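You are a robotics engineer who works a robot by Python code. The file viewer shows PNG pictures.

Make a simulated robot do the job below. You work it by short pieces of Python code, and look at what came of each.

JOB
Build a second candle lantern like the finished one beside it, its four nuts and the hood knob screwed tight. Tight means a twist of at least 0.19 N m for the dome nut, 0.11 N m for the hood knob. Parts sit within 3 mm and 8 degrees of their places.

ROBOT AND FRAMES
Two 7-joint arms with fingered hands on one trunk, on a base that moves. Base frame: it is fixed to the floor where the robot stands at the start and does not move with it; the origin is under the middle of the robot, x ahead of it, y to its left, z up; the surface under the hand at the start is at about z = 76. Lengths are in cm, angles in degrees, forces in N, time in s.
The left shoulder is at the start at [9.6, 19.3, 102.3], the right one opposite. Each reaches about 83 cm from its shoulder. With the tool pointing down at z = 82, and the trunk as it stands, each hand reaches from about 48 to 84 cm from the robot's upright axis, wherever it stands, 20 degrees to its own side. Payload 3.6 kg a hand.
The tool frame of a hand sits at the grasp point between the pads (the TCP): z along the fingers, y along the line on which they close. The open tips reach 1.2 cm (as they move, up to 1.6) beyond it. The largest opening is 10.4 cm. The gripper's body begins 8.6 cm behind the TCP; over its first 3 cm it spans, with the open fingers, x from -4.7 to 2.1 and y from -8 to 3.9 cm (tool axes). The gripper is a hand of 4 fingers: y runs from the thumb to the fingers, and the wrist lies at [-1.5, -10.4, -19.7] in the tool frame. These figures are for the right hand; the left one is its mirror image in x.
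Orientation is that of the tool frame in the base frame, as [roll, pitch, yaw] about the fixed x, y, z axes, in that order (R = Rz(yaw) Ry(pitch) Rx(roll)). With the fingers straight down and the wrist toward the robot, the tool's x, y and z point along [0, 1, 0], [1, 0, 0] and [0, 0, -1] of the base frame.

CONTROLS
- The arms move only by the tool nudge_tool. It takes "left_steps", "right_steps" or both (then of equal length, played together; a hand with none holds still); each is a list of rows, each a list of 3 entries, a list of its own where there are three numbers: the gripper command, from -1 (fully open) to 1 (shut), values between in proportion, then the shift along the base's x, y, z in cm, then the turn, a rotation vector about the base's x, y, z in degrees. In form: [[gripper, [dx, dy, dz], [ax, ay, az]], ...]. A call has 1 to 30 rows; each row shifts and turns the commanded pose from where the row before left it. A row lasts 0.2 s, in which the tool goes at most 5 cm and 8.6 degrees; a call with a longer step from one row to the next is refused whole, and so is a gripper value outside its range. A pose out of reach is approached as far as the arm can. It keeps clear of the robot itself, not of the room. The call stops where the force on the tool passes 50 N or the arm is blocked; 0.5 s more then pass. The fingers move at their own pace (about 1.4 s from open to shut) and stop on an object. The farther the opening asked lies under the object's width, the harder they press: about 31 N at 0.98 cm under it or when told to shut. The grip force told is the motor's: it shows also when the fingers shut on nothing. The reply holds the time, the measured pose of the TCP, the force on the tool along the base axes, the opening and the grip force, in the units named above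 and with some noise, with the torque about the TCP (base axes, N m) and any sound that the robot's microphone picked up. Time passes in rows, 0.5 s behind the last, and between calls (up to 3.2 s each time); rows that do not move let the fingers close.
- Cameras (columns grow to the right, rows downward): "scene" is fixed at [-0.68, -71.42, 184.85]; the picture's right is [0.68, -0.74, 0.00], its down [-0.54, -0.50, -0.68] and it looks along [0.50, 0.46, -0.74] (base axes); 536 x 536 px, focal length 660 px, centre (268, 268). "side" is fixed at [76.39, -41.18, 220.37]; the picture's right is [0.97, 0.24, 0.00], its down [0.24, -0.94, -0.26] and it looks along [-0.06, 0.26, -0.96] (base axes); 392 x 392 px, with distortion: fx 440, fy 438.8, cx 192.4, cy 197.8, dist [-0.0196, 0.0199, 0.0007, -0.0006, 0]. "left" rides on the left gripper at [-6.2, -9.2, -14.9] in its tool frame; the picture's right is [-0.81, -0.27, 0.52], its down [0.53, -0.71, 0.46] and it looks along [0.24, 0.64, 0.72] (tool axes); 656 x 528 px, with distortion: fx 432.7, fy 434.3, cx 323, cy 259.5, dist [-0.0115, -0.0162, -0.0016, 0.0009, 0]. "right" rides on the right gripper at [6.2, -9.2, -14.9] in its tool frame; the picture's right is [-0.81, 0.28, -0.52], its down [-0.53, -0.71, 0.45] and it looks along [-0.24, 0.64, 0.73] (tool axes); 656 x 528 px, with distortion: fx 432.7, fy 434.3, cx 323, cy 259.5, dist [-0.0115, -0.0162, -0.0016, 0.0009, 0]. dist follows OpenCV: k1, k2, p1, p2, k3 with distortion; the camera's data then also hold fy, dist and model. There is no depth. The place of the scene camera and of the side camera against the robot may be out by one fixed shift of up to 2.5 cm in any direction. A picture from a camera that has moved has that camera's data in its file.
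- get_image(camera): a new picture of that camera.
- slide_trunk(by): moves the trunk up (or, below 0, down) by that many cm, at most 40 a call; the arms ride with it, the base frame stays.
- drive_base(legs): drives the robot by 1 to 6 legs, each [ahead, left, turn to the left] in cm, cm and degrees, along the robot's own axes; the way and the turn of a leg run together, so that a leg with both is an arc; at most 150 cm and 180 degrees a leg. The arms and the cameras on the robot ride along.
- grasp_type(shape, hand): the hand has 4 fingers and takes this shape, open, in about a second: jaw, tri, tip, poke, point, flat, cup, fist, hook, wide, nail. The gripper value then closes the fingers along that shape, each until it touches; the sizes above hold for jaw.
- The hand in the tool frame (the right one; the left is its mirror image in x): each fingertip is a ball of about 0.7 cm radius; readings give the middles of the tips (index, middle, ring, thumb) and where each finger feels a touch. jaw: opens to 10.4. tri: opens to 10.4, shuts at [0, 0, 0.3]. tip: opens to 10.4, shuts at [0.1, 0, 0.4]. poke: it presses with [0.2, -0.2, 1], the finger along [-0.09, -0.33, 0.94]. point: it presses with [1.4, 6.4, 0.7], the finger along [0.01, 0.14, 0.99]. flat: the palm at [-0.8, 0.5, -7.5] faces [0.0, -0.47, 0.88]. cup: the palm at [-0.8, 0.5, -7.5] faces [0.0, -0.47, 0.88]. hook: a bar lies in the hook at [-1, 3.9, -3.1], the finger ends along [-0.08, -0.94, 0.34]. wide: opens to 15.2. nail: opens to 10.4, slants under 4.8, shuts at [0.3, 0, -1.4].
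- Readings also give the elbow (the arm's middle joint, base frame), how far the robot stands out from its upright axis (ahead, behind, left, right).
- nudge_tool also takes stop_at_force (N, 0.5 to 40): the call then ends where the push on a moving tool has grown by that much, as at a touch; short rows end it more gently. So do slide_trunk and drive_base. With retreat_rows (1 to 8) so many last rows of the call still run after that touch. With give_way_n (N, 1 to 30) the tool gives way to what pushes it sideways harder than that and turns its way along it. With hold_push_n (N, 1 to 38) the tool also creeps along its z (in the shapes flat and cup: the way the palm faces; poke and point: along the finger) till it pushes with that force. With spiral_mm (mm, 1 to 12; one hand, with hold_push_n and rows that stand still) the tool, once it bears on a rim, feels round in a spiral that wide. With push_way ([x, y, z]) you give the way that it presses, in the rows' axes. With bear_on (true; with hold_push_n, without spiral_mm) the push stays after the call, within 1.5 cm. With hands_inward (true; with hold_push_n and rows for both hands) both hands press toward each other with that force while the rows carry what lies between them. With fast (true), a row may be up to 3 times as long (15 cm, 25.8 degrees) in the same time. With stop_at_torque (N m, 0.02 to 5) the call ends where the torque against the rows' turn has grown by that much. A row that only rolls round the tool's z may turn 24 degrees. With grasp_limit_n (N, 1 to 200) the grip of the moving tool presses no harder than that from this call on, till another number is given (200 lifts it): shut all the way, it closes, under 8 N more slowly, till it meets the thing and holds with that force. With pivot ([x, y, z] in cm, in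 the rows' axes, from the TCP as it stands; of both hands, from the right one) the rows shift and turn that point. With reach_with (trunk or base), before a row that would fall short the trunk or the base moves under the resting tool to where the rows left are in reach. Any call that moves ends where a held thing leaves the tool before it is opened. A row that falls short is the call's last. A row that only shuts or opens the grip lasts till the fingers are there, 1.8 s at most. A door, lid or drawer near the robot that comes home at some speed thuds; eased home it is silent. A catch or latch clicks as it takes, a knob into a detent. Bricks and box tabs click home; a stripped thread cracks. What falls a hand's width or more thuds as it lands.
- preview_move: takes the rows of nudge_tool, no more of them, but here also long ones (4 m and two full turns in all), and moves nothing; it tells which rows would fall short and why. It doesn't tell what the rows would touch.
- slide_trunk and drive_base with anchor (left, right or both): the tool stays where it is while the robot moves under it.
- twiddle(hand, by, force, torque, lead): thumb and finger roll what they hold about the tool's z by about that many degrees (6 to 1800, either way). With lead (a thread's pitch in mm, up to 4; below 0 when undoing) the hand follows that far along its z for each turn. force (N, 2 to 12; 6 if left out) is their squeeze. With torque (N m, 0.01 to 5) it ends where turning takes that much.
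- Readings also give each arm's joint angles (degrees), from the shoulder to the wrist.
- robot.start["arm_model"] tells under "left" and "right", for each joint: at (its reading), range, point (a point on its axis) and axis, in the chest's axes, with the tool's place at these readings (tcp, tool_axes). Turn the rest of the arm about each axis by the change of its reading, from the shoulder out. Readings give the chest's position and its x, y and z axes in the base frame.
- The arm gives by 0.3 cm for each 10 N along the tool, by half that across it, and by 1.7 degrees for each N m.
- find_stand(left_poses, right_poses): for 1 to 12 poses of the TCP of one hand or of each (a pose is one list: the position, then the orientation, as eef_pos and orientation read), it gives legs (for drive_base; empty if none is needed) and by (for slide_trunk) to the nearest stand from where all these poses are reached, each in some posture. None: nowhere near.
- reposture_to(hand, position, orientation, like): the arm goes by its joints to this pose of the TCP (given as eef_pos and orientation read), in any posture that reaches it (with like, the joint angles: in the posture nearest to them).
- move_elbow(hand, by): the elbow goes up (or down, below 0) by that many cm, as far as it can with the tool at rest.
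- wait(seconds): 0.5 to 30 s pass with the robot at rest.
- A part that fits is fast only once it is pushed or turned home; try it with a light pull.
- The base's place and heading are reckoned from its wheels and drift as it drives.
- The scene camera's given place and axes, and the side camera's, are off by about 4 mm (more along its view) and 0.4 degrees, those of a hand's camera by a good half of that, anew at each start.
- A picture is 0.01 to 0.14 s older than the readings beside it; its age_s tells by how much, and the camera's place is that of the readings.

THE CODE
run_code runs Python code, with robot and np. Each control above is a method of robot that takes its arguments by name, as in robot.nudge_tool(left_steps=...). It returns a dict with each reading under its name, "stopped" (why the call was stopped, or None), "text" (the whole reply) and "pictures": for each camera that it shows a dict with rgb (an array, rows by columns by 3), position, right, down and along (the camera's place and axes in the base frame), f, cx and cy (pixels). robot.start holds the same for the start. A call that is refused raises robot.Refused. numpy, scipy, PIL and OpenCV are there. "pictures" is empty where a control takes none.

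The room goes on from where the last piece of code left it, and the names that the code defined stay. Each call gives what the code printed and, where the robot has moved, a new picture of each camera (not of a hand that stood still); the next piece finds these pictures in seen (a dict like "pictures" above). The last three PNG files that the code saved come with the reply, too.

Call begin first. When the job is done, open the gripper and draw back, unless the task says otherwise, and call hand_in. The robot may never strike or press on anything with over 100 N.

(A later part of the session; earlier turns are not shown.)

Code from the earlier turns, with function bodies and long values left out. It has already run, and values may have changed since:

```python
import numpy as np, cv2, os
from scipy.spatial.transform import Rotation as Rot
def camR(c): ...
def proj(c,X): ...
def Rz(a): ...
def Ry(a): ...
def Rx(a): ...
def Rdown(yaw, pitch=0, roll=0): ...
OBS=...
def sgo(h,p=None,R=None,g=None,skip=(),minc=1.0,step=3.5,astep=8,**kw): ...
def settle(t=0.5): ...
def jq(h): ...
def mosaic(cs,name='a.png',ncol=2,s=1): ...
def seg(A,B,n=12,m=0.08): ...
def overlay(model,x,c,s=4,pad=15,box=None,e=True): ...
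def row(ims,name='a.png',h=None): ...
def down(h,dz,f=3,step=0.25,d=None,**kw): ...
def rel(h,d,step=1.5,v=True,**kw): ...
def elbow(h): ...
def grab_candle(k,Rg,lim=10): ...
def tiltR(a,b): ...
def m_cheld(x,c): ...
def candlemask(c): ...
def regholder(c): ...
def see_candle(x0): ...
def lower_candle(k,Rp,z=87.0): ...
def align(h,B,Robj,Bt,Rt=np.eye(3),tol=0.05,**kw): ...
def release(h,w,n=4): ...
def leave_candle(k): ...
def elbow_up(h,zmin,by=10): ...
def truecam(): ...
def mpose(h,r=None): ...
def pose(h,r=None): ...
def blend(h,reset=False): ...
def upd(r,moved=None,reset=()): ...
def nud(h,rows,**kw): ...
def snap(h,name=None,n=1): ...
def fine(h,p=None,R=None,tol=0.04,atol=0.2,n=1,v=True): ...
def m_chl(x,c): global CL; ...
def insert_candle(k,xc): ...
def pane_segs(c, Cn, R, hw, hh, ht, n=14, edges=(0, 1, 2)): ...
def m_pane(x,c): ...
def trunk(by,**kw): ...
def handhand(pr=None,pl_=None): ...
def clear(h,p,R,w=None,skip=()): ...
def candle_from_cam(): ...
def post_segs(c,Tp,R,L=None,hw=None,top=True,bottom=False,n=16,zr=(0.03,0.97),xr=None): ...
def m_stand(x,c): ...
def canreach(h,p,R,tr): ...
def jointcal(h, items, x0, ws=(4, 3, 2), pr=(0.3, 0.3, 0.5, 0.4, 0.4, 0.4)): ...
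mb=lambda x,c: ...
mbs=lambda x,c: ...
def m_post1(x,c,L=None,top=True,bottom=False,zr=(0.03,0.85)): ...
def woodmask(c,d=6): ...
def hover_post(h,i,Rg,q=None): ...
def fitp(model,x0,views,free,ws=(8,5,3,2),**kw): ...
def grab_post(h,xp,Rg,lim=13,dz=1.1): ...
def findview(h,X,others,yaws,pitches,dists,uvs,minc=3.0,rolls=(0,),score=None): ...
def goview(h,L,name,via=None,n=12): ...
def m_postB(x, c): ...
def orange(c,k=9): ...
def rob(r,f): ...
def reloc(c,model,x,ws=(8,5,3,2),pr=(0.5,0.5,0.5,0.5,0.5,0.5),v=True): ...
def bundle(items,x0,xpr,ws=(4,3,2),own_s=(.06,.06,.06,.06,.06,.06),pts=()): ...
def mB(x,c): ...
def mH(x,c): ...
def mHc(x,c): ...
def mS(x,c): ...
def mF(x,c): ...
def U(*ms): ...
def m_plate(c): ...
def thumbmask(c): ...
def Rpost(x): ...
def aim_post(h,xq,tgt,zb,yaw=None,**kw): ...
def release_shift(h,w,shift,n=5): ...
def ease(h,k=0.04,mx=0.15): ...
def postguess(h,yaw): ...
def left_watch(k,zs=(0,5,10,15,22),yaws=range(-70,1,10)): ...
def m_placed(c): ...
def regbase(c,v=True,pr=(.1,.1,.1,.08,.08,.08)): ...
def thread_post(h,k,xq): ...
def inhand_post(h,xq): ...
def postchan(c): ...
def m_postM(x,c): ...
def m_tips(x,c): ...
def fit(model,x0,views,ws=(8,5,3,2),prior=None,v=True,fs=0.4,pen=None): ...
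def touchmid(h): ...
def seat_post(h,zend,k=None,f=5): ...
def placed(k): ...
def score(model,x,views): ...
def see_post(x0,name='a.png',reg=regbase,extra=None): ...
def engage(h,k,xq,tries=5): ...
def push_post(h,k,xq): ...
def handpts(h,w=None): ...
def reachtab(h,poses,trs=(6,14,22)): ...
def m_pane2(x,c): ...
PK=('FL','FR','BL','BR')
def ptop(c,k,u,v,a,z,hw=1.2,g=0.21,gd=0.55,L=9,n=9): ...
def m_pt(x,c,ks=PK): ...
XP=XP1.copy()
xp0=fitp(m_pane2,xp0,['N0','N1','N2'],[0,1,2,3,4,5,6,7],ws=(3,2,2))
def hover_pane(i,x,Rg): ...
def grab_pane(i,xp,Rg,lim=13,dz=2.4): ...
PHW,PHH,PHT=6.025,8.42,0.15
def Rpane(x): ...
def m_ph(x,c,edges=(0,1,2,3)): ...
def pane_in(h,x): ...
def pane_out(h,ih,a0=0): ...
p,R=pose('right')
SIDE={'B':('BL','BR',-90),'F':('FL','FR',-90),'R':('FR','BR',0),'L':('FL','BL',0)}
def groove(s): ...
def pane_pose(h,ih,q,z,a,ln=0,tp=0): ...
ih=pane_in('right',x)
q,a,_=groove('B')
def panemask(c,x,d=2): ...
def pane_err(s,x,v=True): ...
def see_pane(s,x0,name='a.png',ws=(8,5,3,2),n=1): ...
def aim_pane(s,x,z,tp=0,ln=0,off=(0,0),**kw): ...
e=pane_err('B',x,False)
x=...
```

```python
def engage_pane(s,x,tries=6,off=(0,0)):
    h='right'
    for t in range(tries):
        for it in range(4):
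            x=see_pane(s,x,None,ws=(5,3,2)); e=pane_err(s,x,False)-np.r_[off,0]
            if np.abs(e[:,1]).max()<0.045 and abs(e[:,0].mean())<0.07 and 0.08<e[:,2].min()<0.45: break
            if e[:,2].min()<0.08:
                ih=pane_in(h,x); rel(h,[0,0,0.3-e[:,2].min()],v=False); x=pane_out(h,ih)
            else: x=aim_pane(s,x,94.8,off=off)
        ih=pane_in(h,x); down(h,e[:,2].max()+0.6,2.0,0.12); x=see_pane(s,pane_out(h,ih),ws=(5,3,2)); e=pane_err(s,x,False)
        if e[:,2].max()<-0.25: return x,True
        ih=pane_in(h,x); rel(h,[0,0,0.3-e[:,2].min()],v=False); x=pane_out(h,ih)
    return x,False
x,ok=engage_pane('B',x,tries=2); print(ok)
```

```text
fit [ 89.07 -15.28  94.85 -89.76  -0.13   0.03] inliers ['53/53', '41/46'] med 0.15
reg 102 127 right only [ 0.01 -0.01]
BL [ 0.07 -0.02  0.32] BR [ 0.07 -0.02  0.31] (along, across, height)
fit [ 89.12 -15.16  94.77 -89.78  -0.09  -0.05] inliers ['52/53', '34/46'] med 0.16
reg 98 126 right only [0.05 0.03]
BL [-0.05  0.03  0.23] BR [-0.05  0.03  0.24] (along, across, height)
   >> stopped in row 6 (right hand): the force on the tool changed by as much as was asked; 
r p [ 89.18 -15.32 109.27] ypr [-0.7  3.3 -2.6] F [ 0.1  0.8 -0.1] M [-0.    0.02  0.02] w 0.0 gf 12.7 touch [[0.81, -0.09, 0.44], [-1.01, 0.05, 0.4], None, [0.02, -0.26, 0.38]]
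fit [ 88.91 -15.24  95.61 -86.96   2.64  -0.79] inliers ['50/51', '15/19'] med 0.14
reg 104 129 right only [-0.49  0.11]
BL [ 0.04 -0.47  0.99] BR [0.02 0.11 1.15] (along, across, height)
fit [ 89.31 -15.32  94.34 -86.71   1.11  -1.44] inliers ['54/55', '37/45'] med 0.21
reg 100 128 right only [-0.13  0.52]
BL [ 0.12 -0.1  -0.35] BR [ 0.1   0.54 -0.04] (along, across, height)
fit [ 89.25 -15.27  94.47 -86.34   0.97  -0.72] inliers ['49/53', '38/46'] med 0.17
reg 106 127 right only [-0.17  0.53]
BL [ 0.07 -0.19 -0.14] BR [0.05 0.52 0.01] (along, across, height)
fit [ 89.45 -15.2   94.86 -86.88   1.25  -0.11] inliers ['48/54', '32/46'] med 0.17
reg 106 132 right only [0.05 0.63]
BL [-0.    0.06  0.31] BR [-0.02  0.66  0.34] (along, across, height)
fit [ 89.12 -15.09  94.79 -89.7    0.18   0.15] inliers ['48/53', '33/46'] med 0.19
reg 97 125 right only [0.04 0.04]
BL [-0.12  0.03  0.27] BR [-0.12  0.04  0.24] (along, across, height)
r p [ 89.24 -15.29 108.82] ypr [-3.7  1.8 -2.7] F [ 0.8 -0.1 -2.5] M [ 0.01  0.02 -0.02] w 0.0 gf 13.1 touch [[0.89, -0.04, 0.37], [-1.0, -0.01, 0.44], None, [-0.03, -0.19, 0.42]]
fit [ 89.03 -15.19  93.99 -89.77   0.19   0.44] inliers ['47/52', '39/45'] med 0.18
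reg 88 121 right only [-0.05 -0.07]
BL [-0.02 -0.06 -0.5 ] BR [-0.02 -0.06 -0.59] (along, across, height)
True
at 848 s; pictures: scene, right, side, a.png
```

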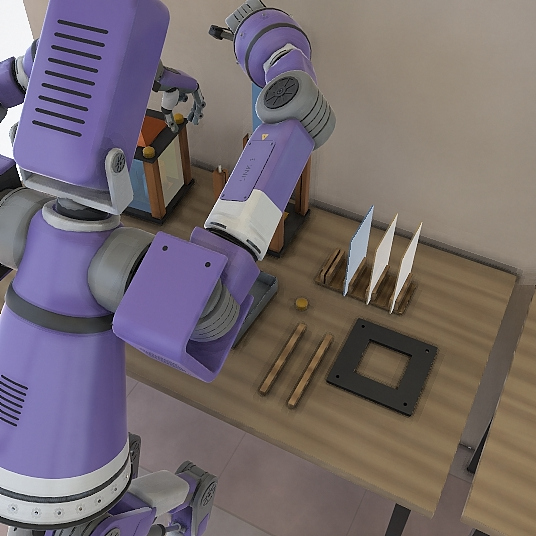

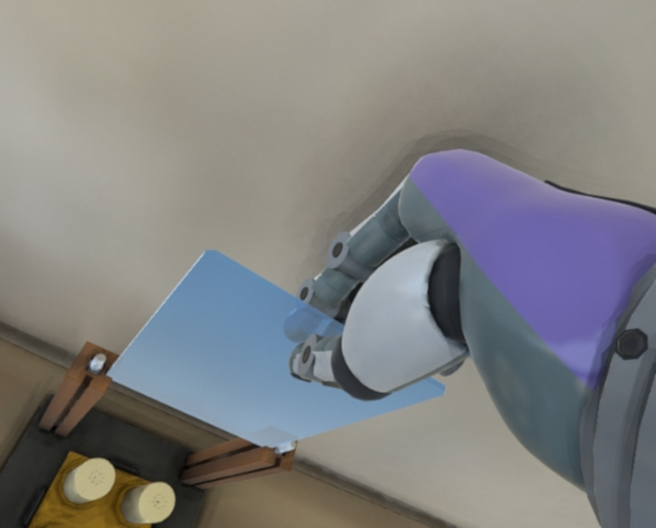

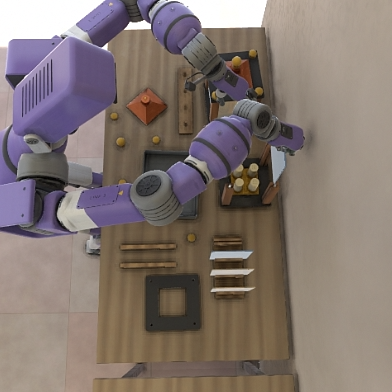

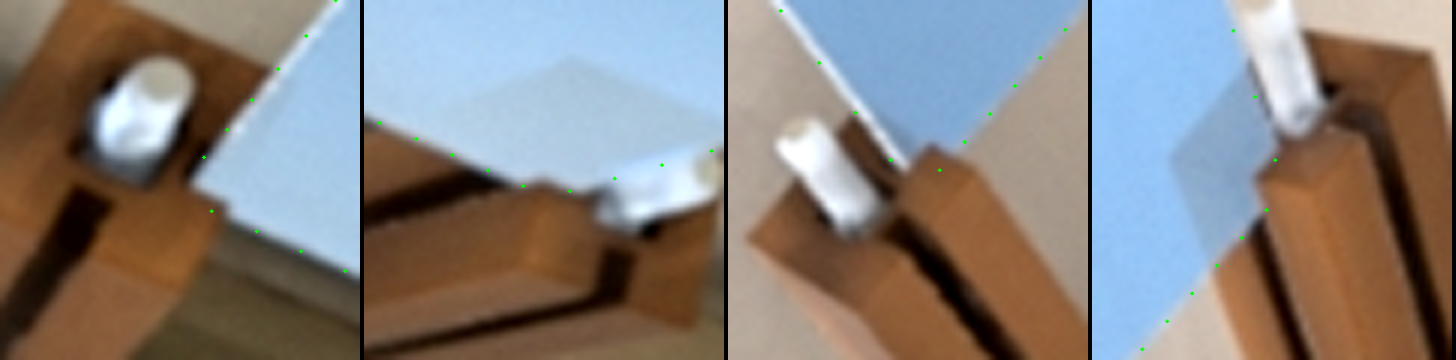

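```python
def seat_pane(s,x,f=4):
    h='right'; ih=pane_in(h,x); zend=pose(h)[0][2]-(x[2]-77.5); print('zend',zend)
    r=down(h,2.0,f,0.2)
    if r['stopped']: return False,zend
    while pose(h)[0][2]>zend+1.3:
        ease(h); r=down(h,min(4.5,pose(h)[0][2]-zend-1.0),f,0.4)
        if r['stopped']: return False,zend
    ease(h); r=down(h,1.6,3,0.1); print('foot',pose(h)[0][2]-zend+77.5)
    return bool(r['stopped']) and pose(h)[0][2]-zend<0.35,zend
ok,zend=seat_pane('B',x); print(ok,clear('right',*pose('right'))); snap('right','C2',2); snap('left','Q3',2); mosaic(['C2','Q3'])
```

```text
zend 92.3357564721067
r p [ 89.25 -15.33 106.8 ] ypr [-3.8  1.8 -2.7] F [-0.7  0.2 -0.8] M [ 0.02 -0.01  0.03] w 0.0 gf 12.8 touch [[0.84, -0.16, 0.41], [-1.04, 0.02, 0.43], None, [0.12, -0.3, 0.35]]
r p [ 89.26 -15.35 102.32] ypr [-3.8  1.7 -2.7] F [-0.1 -0.4 -1.5] M [ 0.02 -0.01  0.03] w 0.0 gf 13.0 touch [[0.74, -0.1, 0.35], [-1.02, -0.04, 0.42], None, [-0.02, -0.35, 0.31]]
r p [ 89.27 -15.35  97.82] ypr [-3.9  1.7 -2.7] F [ 0.2 -0.1 -0.9] M [0.   0.   0.01] w 0.0 gf 12.8 touch [[0.7, -0.09, 0.43], [-0.84, -0.09, 0.41], None, [0.07, -0.31, 0.3]]
r p [ 89.26 -15.37  93.33] ypr [-3.9  1.7 -2.7] F [ 0.4  2.5 -0.5] M [ 0.   -0.02  0.01] w 0.0 gf 12.5 touch [[0.95, -0.08, 0.39], [-1.03, 0.04, 0.43], None, [-0.01, -0.29, 0.33]]
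   >> stopped in row 14 (right hand): the force on the tool changed by as much as was asked; 
r p [ 89.33 -15.39  92.37] ypr [-3.9  1.7 -2.7] F [-0.  -0.4  1.1] M [0.03 0.   0.01] w 0.0 gf 13.0 touch [[0.9, -0.16, 0.37], [-1.0, -0.01, 0.34], None, [0.07, -0.28, 0.24]]
foot 77.5342435278933
True (1.1, 'wall')
at 865 s; pictures: scene, right, side, a.png
```

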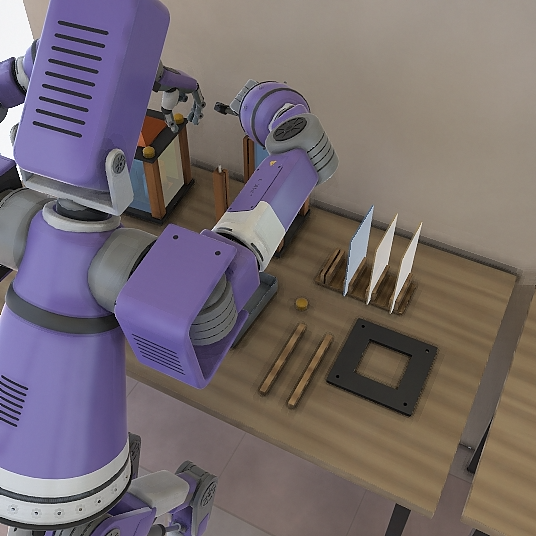

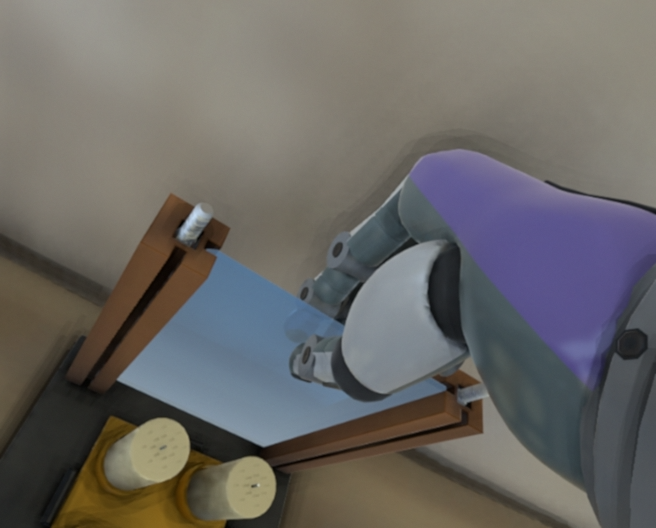

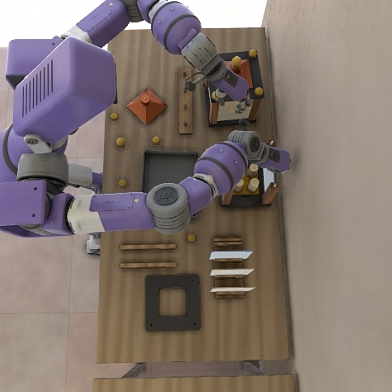

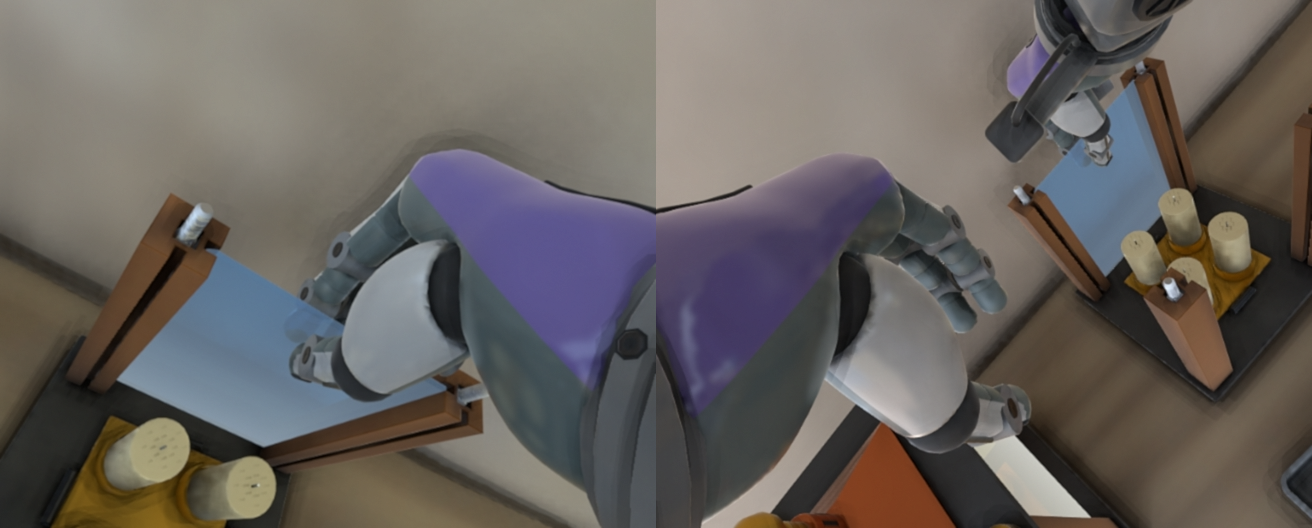

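```python
def leave_pane(s,shift=(0,0,0),w=1.4):
    release_shift('right',w,shift); r=down('right',5,3,0.4,d=[0,0,1]); assert not r['stopped']; rel('right',[0,0,4])
    q,a,_=groove(s); e=np.abs(Rz(a)[:2,0])*6+0.2; OBS['p'+s]=(q[0]-e[0],q[0]+e[0],q[1]-e[1],q[1]+e[1],76,94.35)
leave_pane('B',[-0.2,0,0])
sgo('right',[80,-28,103],Rdown(50,0,0))
xp=hover_pane(1,np.r_[75.7,-41.15,xp0[2:]],Rdown(90))
```

```text
r p [ 89.13 -15.38  92.38] ypr [-3.9  1.7 -2.7] F [ 0.3  0.4 -0. ] M [-0.02  0.01 -0.01] w 1.27 gf 0.0 
r p [ 89.12 -15.37  97.32] ypr [-4.   1.7 -2.7] F [-0.  -0.4  0.2] M [ 0.01 -0.01  0.  ] w 1.27 gf 0.1 
r p [ 89.13 -15.36 101.24] ypr [-3.9  1.7 -2.7] F [-0.9 -0.1 -0.1] M [-0.01 -0.03  0.  ] w 1.28 gf 0.1 
r p [ 79.95 -28.   103.04] ypr [50.1  0.1 -0. ] F [-0.  -0.5  0. ] M [ 0.02  0.   -0.04] w 1.28 gf 0.0 
r p [ 75.69 -40.95  98.36] ypr [90.1  0.1 -0. ] F [-0.   0.9 -0.6] M [ 0.02  0.01 -0.03] w 2.0 gf 0.2 
fit [ 75.66 -41.23  -0.29   0.19] inliers ['47/48'] med 0.15
r p [ 75.68 -41.09  95.69] ypr [90.1 -0.1  0. ] F [0.8 0.1 0.4] M [ 0.    0.   -0.02] w 2.0 gf 0.0 
fit [ 75.61 -41.17  -0.38   0.52] inliers ['42/43'] med 0.19
at 878 s; pictures: scene, right, side, a.png
```

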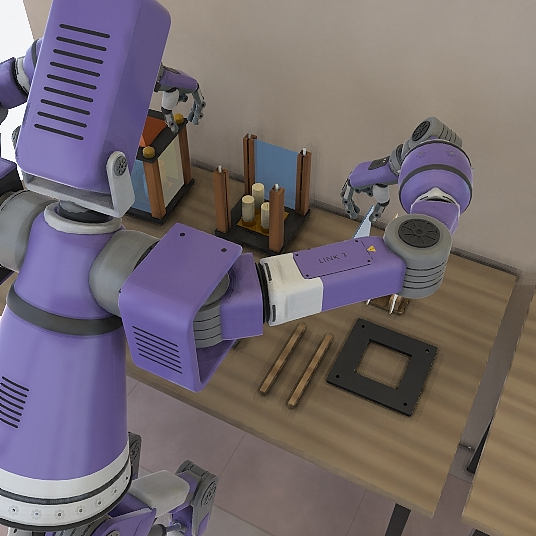

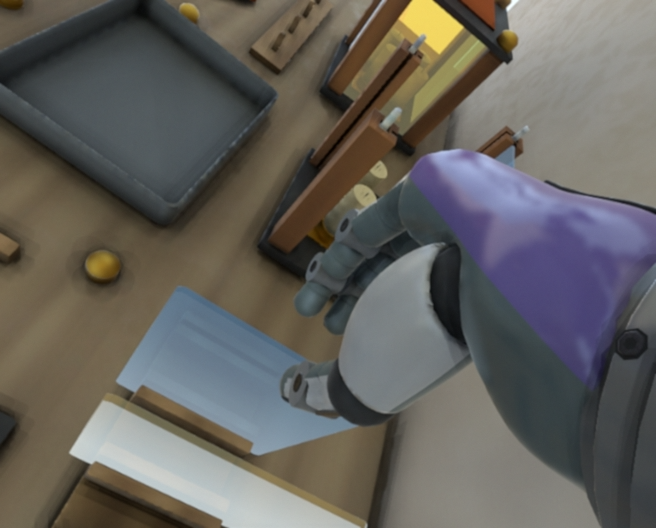

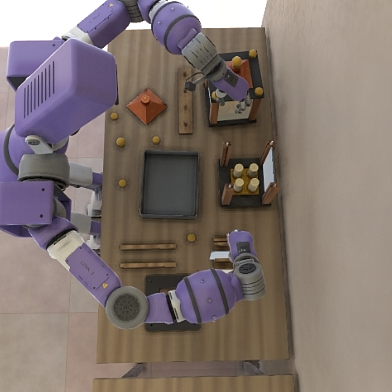

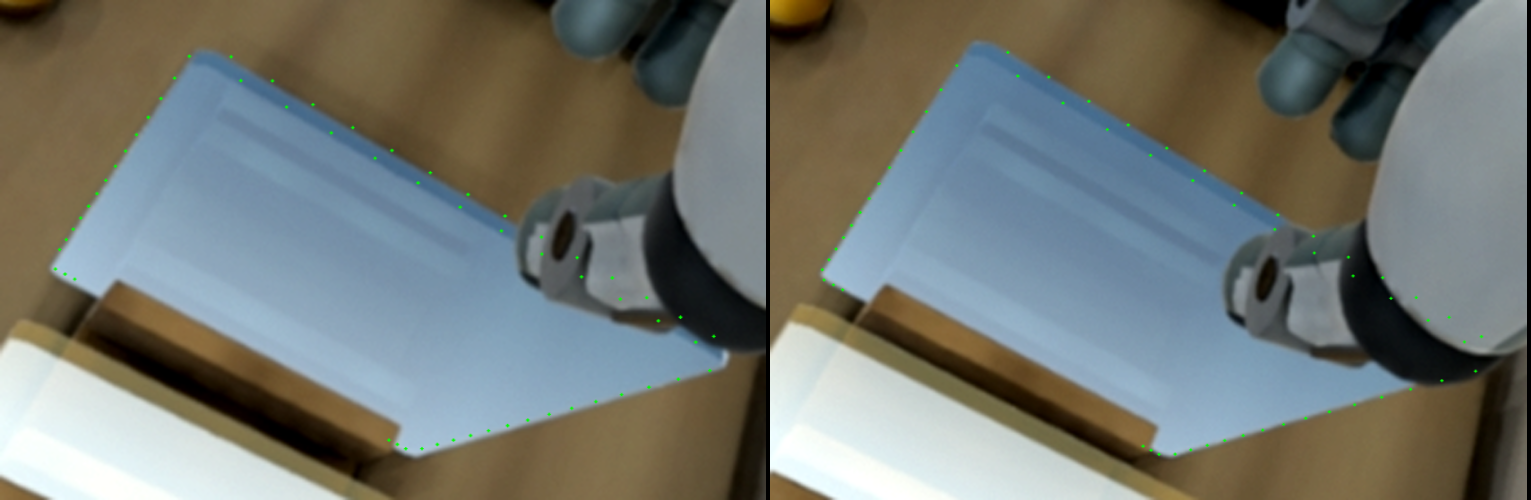

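```python
def lift_pane(xp,Rg):
    ih=pane_in('right',np.r_[xp[0],xp[1],xp[2]-16.85+4,xp[4],0,0])
    rel('right',[0,0,17],1.5); settle(0.8); x=pane_out('right',ih)
    thumbmask(snap('right','C0',2)); x=fitp(m_ph,x,['C0'],[0,1,2,3,4,5],ws=(14,8,5,3,2),prior=[2,2,2,5,5,5])
    row([overlay(m_ph,x,'C0',2,20)],'b.png'); return x
Rg=Rdown(90)
if grab_pane(1,xp,Rg,lim=15):
    x=lift_pane(xp,Rg); ih=pane_in('right',x); q,a,_=groove('F')
    oth=[pane_pose('right',ih,q,z,a) for z in(98,92,86,77.5)]
    L=findview('left',np.r_[q,95],oth,range(-90,-9,10),(0,10,20),(22,25,28),[(470,230),(500,250)],minc=3)
    goview('left',L,'Q3')
```

```text
r p [ 75.6  -41.04  91.67] ypr [90. -0.  0.] F [ 0.1 -0.4 -0.3] M [ 0.03 -0.01  0.01] w 2.0 gf 0.0 
r p [ 75.6  -41.04  91.67] ypr [90. -0.  0.] F [-0.   0.2 -0.1] M [ 0.03 -0.03 -0.01] w 0.02 gf 15.2 touch [[0.82, 0.32, 0.32], [-0.84, 0.31, 0.33], None, [-0.04, -0.03, 0.35]]
r p [ 75.62 -41.03  95.67] ypr [90. -0.  0.] F [ 0.5  0.5 -2. ] M [-0.04  0.01 -0.01] w 0.02 gf 14.6 touch [[0.78, 0.29, 0.26], [-0.91, 0.28, 0.26], None, [-0.1, 0.02, 0.29]]
r p [ 75.65 -41.02 112.66] ypr [90.  -0.   0.1] F [ 0.1 -0.1 -2.4] M [-0.03  0.01 -0.01] w 0.02 gf 14.5 touch [[0.81, 0.33, 0.25], [-0.87, 0.26, 0.47], None, [-0.09, 0.01, 0.31]]
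fit [ 74.82 -39.84  97.16 -11.28   3.32   8.96] inliers ['8/15'] med 0.31
l p [ 73.71  -3.35 100.46] ypr [-40.   20.1   0. ] F [-0.8 -0.1 -0.7] M [0.02 0.03 0.  ] w 3.28 gf 0.2 
(-40, 20, 0, 28, (470, 230), 4.1, 4.5) [100.4  62.  -71.6 120.4  63.3 -42.4  25.1] [ 43.73  30.71 112.59]
at 891 s; pictures: scene, right, left, side, b.png
```

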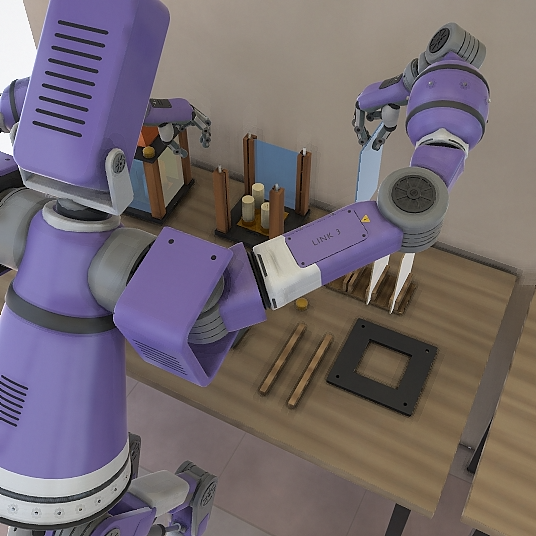

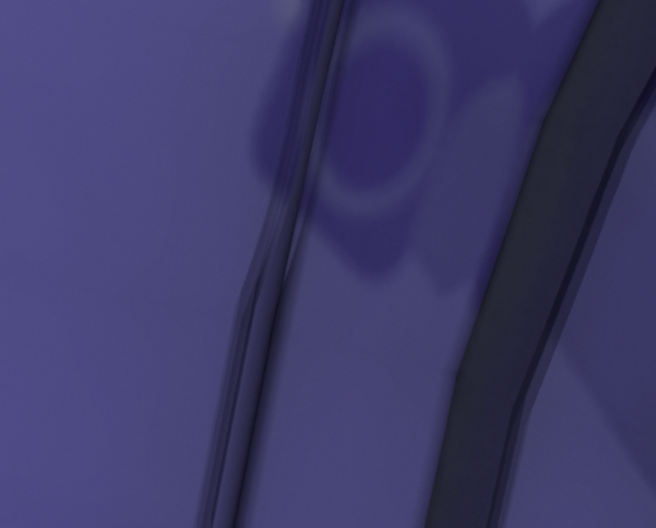

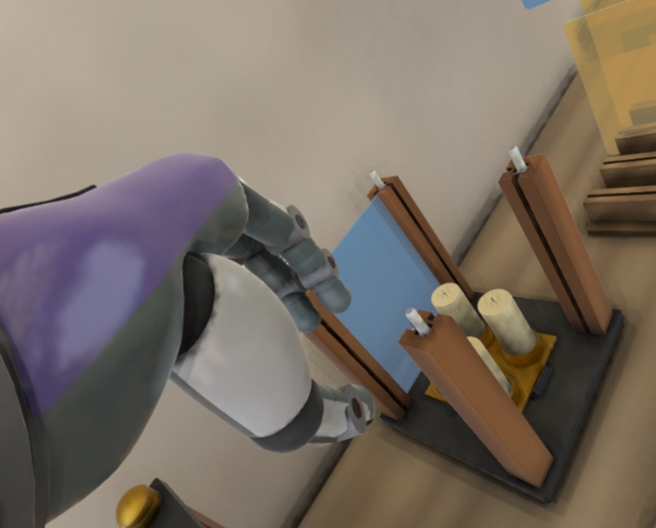

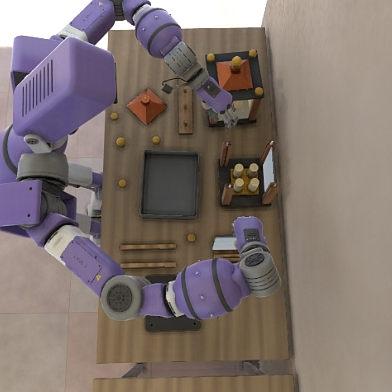

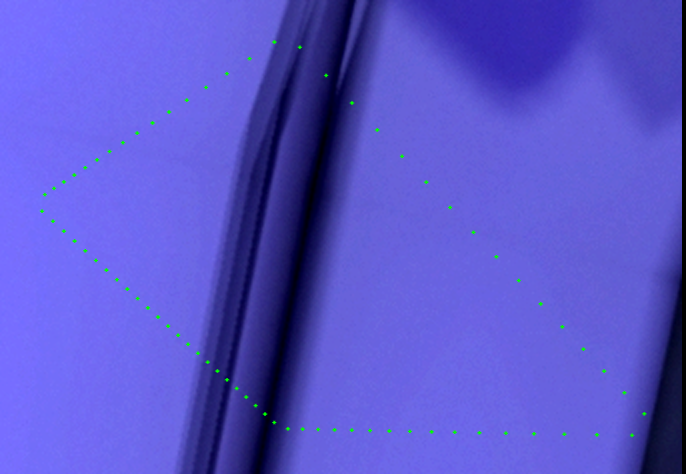

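```python
print(jq('right'),elbow('right'))
ih=pane_in('right',np.r_[pose('right')[0]+[0,-0.1,-14.75],0,0,0])
sgo('right',[75.5,-33,113],Rdown(45),step=2,astep=4); settle(0.8); print(jq('right'))
thumbmask(snap('right','C0',2)); x=fitp(m_ph,pane_out('right',ih),['C0'],[0,1,2,3,4,5],ws=(14,8,5,3,2),prior=[2,2,2,5,5,5])
row([overlay(m_ph,x,'C0',2,20)],'b.png')
```

```text
[133.6  47.2 -86.1  60.  127.7 -96.9 -68.2] [ 49.96 -54.96 123.09]
r p [ 75.49 -33.03 113.04] ypr [45.1  0.1 -0. ] F [ 0.1 -0.2 -0.7] M [0.   0.   0.01] w 0.02 gf 14.6 touch [[0.66, 0.17, 0.32], [-1.03, 0.24, 0.27], None, [-0.25, -0.08, 0.33]]
[143.6  54.2 -95.7  93.8 108.6 -66.6  -4.5]
fit [ 75.43 -33.18  98.36 -45.25  -0.81   0.35] inliers ['52/52'] med 0.05
at 895 s; pictures: scene, right, side, b.png
```

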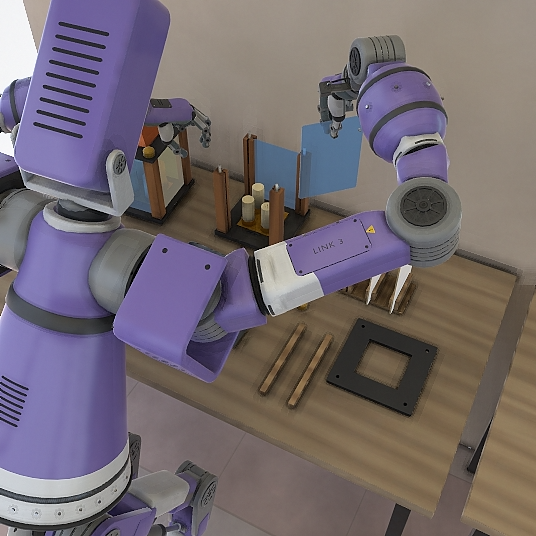

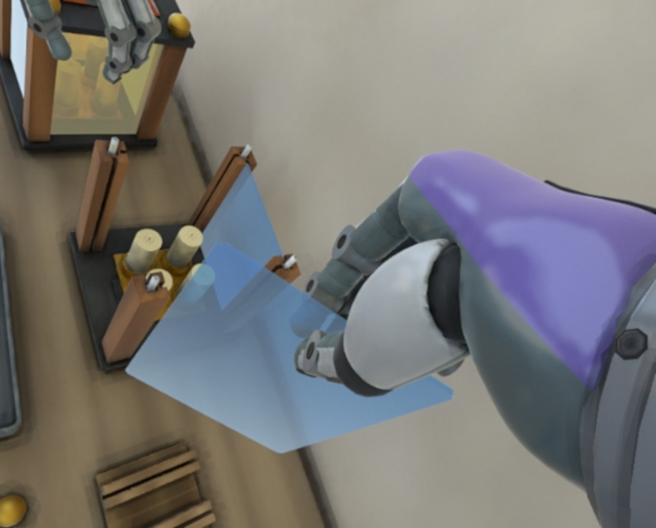

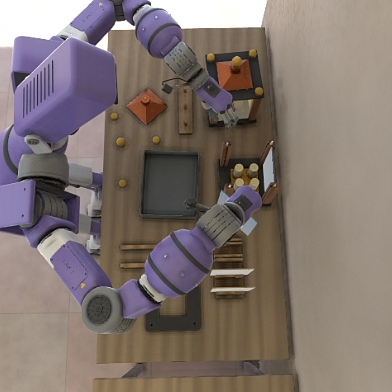

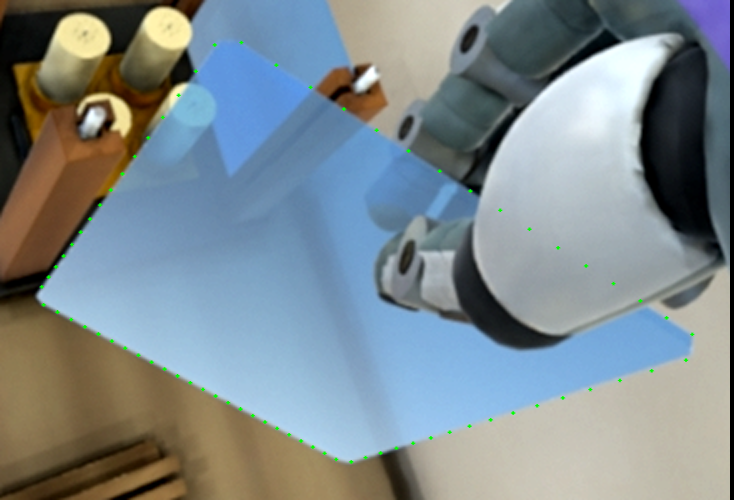

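```python
def engage_pane(s,x,tries=6,off=(0,0)):
    h='right'
    for t in range(tries):
        for it in range(5):
            x=see_pane(s,x,None,ws=(5,3,2)); e=pane_err(s,x,False)-np.r_[off,0]
            if np.abs(e[:,1]).max()<0.04 and abs(e[:,0].mean())<0.07 and 0.06<e[:,2].min()<0.45: break
            if e[:,2].min()<0.06:
                ih=pane_in(h,x); rel(h,[0,0,0.3-e[:,2].min()],v=False); x=pane_out(h,ih)
            else: x=aim_pane(s,x,94.78,off=off)
        ih=pane_in(h,x); rel(h,[0,0,-e[:,2].max()-0.3],0.2,v=False); x=see_pane(s,pane_out(h,ih),ws=(5,3,2)); e=pane_err(s,x,False)
        if e[:,2].max()<-0.14:
            ih=pane_in(h,x); r=down(h,0.6,2.5,0.12); x=see_pane(s,pane_out(h,ih),ws=(5,3,2)); e=pane_err(s,x,False)
            if e[:,2].max()<-0.45: return x,True
        ih=pane_in(h,x); rel(h,[0,0,0.3-e[:,2].min()],v=False); x=pane_out(h,ih)
    return x,False
def bring_pane(s,x):
    ih=pane_in('right',x); q,a,_=groove(s)
    sgo('right',*pane_pose('right',ih,q,97.6,a),step=1.5,astep=4); settle(1.0); print(jq('right'),elbow('right'))
    x=see_pane(s,pane_out('right',ih))
    x=aim_pane(s,x,97.0); x=see_pane(s,x); e=pane_err(s,x,False)
    assert np.abs(e[:,0]).max()<0.22 and np.abs(e[:,1]).max()<0.5
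    x=aim_pane(s,x,94.9); settle(0.8); return see_pane(s,x)
x=bring_pane('F',x)
```

```text
r p [ 75.49 -15.05 112.32] ypr [ 0.5  0.9 -0.4] F [ 0.4 -0.6 -1.5] M [-0.03 -0.   -0.02] w 0.02 gf 14.9 touch [[0.67, 0.23, 0.29], [-1.01, 0.27, 0.34], None, [-0.27, -0.1, 0.25]]
[ 152.8   21.2 -105.6   97.4   84.5  -74.1   77. ] [ 52.42 -42.94 133.01]
fit [ 75.55 -15.09  97.58 -89.51   0.06   0.03] inliers ['52/52', '48/48'] med 0.16
reg 98 90 right only [0.03 0.04]
FL [-0.18  0.    3.05] FR [-0.18  0.05  3.04] (along, across, height)
fit [ 75.5  -15.33  97.05 -88.94   0.01   0.06] inliers ['44/50', '48/48'] med 0.2
reg 97 89 right only [-0.04  0.04]
FL [ 0.06 -0.11  2.52] FR [0.06 0.06 2.5 ] (along, across, height)
fit [ 75.53 -15.28  95.   -90.32  -0.39  -0.48] inliers ['50/50', '41/44'] med 0.16
reg 95 81 right only [ 0.06 -0.06]
FL [0.   0.06 0.42] FR [ 0.   -0.06  0.52] (along, across, height)
at 901 s; pictures: scene, right, side, a.png
```

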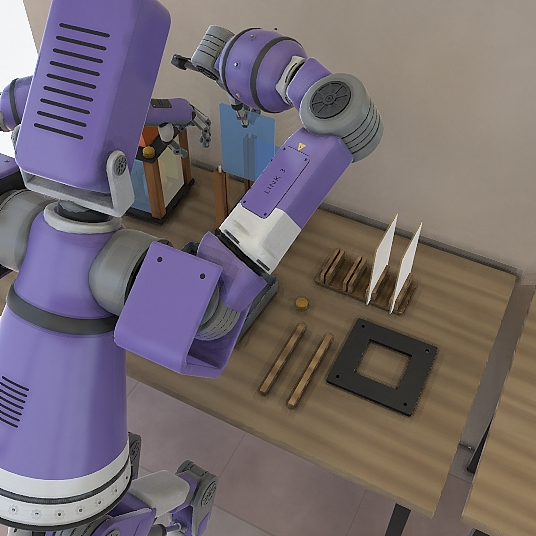

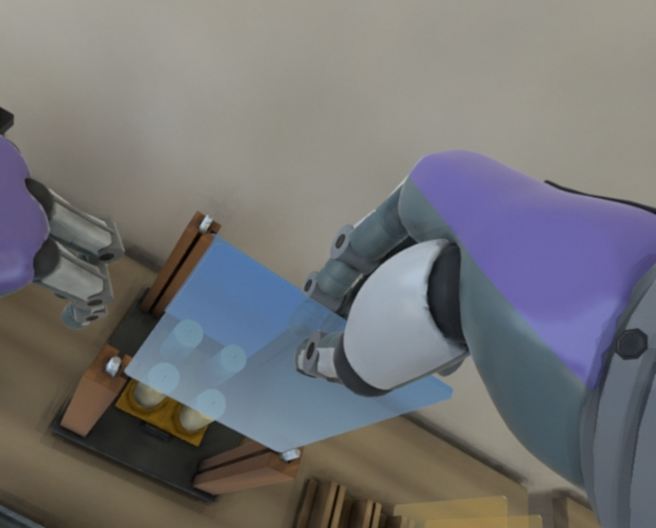

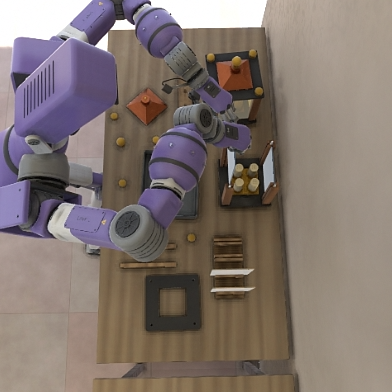

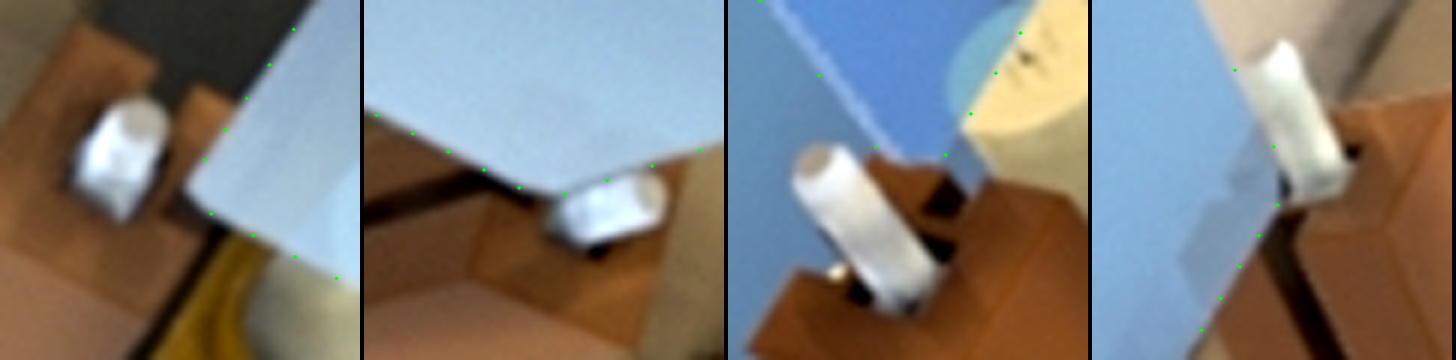

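```python
x,ok=engage_pane('F',x,tries=3); print(ok)
if ok:
    ok,zend=seat_pane('F',x); print(ok,clear('right',*pose('right')))
```

```text
fit [ 75.53 -15.28  95.   -90.34  -0.4   -0.49] inliers ['50/50', '41/43'] med 0.16
reg 94 79 right only [ 0.07 -0.06]
FL [0.   0.07 0.41] FR [ 0.   -0.06  0.51] (along, across, height)
fit [ 75.45 -15.37  94.75 -89.53  -0.43   0.64] inliers ['42/44', '51/52'] med 0.13
reg 95 76 right only [-0.09 -0.1 ]
FL [ 0.1  -0.1   0.28] FR [ 0.1  -0.06  0.15] (along, across, height)
fit [ 75.57 -15.24  94.69 -89.54   0.26   0.07] inliers ['40/43', '51/51'] med 0.12
reg 98 77 right only [0.03 0.03]
FL [-0.04  0.03  0.16] FR [-0.04  0.07  0.15] (along, across, height)
fit [ 75.53 -15.31  94.81 -90.35  -0.02  -0.79] inliers ['51/53', '37/46'] med 0.22
reg 99 80 right only [ 0.03 -0.06]
FL [0.04 0.06 0.19] FR [ 0.03 -0.06  0.35] (along, across, height)
fit [ 75.38 -15.24  94.74 -89.24  -0.49   0.77] inliers ['43/49', '50/52'] med 0.16
reg 96 76 right only [-0.2  -0.13]
FL [-0.03 -0.19  0.28] FR [-0.03 -0.09  0.12] (along, across, height)
fit [ 75.59 -15.18  94.24 -89.7    0.02   0.21] inliers ['40/44', '51/52'] med 0.14
reg 93 72 right only [0.06 0.03]
FL [-0.09  0.06 -0.28] FR [-0.09  0.06 -0.32] (along, across, height)
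r p [ 75.44 -15.05 108.35] ypr [-0.2  2.  -0.8] F [ 0.2  0.  -0.7] M [ 0.01  0.02 -0.02] w 0.02 gf 14.8 touch [[0.84, 0.26, 0.38], [-0.96, 0.21, 0.23], None, [-0.24, -0.07, 0.23]]
fit [ 75.44 -15.34  93.92 -89.59  -0.77  -0.85] inliers ['47/51', '17/29'] med 0.25
reg 89 68 right only [-0.08 -0.07]
FL [ 0.06 -0.1  -0.71] FR [ 0.06 -0.07 -0.53] (along, across, height)
True
zend 91.92673698864246
r p [ 75.45 -15.01 106.34] ypr [-0.3  2.  -0.8] F [-1.   0.7 -0.8] M [ 0.    0.04 -0.01] w 0.02 gf 14.7 touch [[0.78, 0.22, 0.37], [-1.02, 0.18, 0.32], None, [-0.2, -0.1, 0.27]]
r p [ 75.41 -15.01 101.9 ] ypr [-0.3  2.  -0.8] F [ 0.1 -0.4 -1.4] M [-0.02  0.01  0.  ] w 0.02 gf 15.1 touch [[0.8, 0.14, 0.27], [-0.97, 0.13, 0.32], None, [-0.19, -0.13, 0.31]]
r p [ 75.42 -15.02  97.46] ypr [-0.3  2.1 -0.8] F [ 0.7  0.6 -2.4] M [ 0.02  0.03 -0.02] w 0.02 gf 15.1 touch [[0.68, 0.2, 0.33], [-1.03, 0.22, 0.36], None, [-0.06, -0.12, 0.32]]
r p [ 75.4  -15.    92.98] ypr [-0.3  2.1 -0.8] F [ 0.6 -0.9 -1.9] M [-0.01  0.    0.  ] w 0.02 gf 14.9 touch [[0.8, 0.19, 0.3], [-0.71, 0.19, 0.27], None, [-0.02, -0.15, 0.29]]
   >> stopped in row 10 (right hand): the force on the tool changed by as much as was asked; 
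r p [ 75.32 -15.15  92.26] ypr [-0.3  2.1 -0.8] F [-0.8  0.1  0. ] M [ 0.01 -0.03 -0.02] w 0.02 gf 14.9 touch [[0.82, 0.25, 0.3], [-0.72, 0.24, 0.33], None, [-0.03, -0.11, 0.31]]
foot 77.83326301135753
True (2.4, 'postFR')
at 923 s; pictures: scene, right, side, a.png
```

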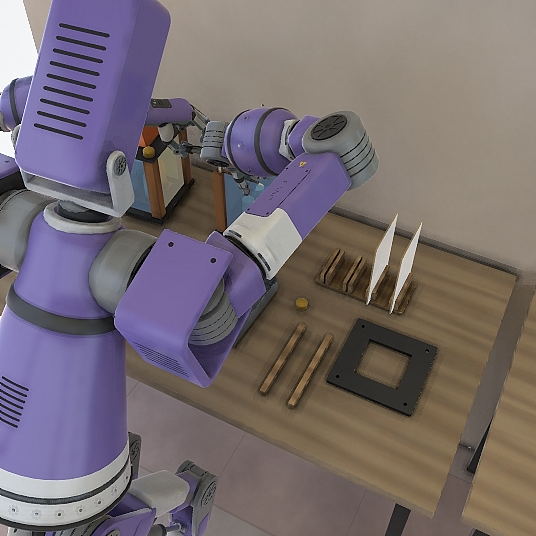

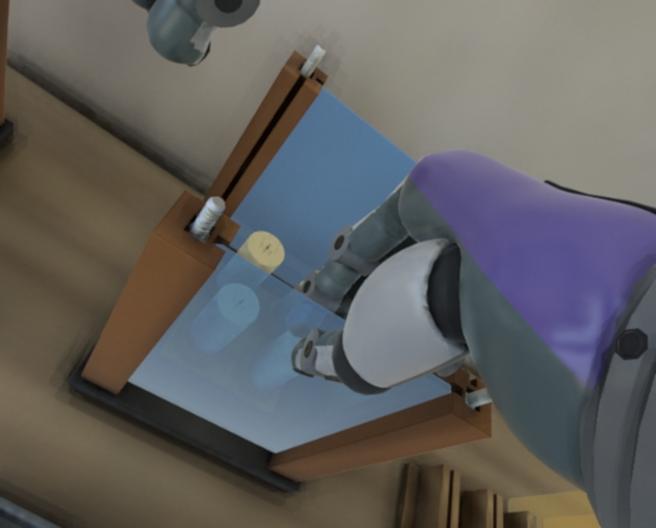

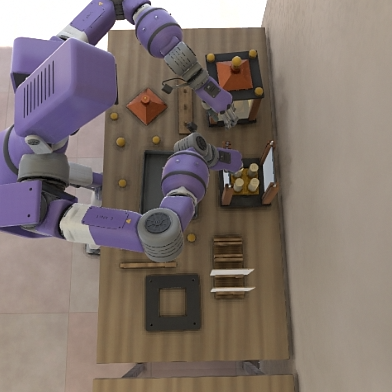

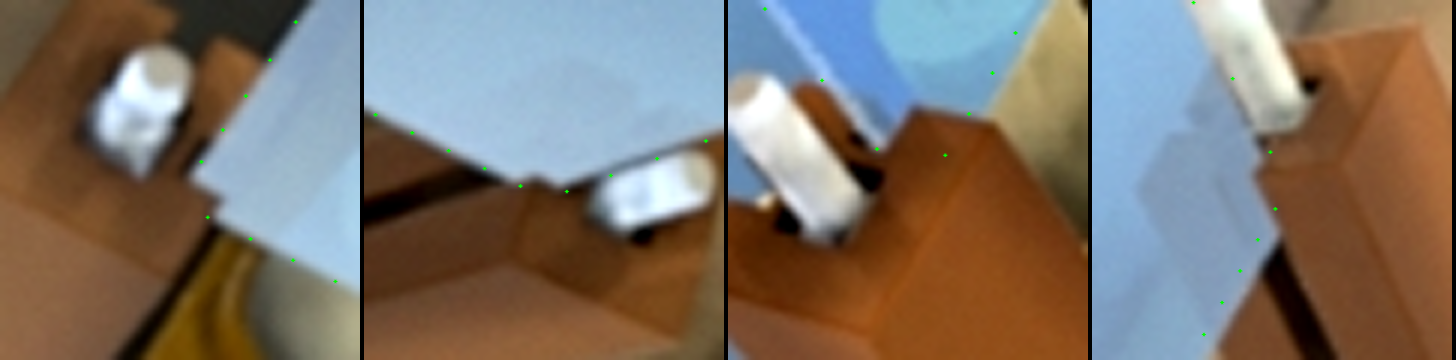

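```python
leave_pane('F',w=1.8)
sgo('right',[76,-32,103],Rdown(50,0,-7))
Rg=Rdown(90,0,-14)
xp=hover_pane(2,np.r_[75.65,-46.35,xp0[2:]],Rg); print(jq('right'))
```

```text
r p [ 75.33 -15.12  92.35] ypr [-0.3  2.1 -0.8] F [ 0.1 -0.1 -0.2] M [0.01 0.02 0.01] w 1.84 gf 0.1 
r p [ 75.32 -15.09  97.33] ypr [-0.3  2.1 -0.8] F [0.2 0.  0.3] M [ 0.   -0.02  0.01] w 1.84 gf 0.0 
r p [ 75.3  -15.06 101.28] ypr [-0.3  2.1 -0.8] F [0.6 0.3 0.6] M [-0.01  0.02  0.  ] w 1.84 gf 0.1 
r p [ 75.98 -32.   103.02] ypr [50.  -0.1 -7. ] F [ 0.  -0.2 -0.7] M [0.   0.01 0.04] w 1.84 gf 0.1 
r p [ 75.57 -46.18  98.37] ypr [ 90.    0.1 -14. ] F [-0.1 -0.2 -0.3] M [-0.01  0.02  0.01] w 2.16 gf 0.0 
fit [ 75.52 -46.45   0.2   -0.09] inliers ['47/50'] med 0.15
r p [ 75.49 -46.33  95.73] ypr [ 90.   -0.  -14.1] F [-0.3  0.3  0.7] M [ 0.01 -0.01  0.05] w 2.16 gf 0.1 
fit [ 75.53 -46.31   0.11   0.23] inliers ['42/45'] med 0.11
[122.8  64.5 -99.   78.7 128.4 -66.8 -89.5]
at 935 s; pictures: scene, right, side, a.png
```

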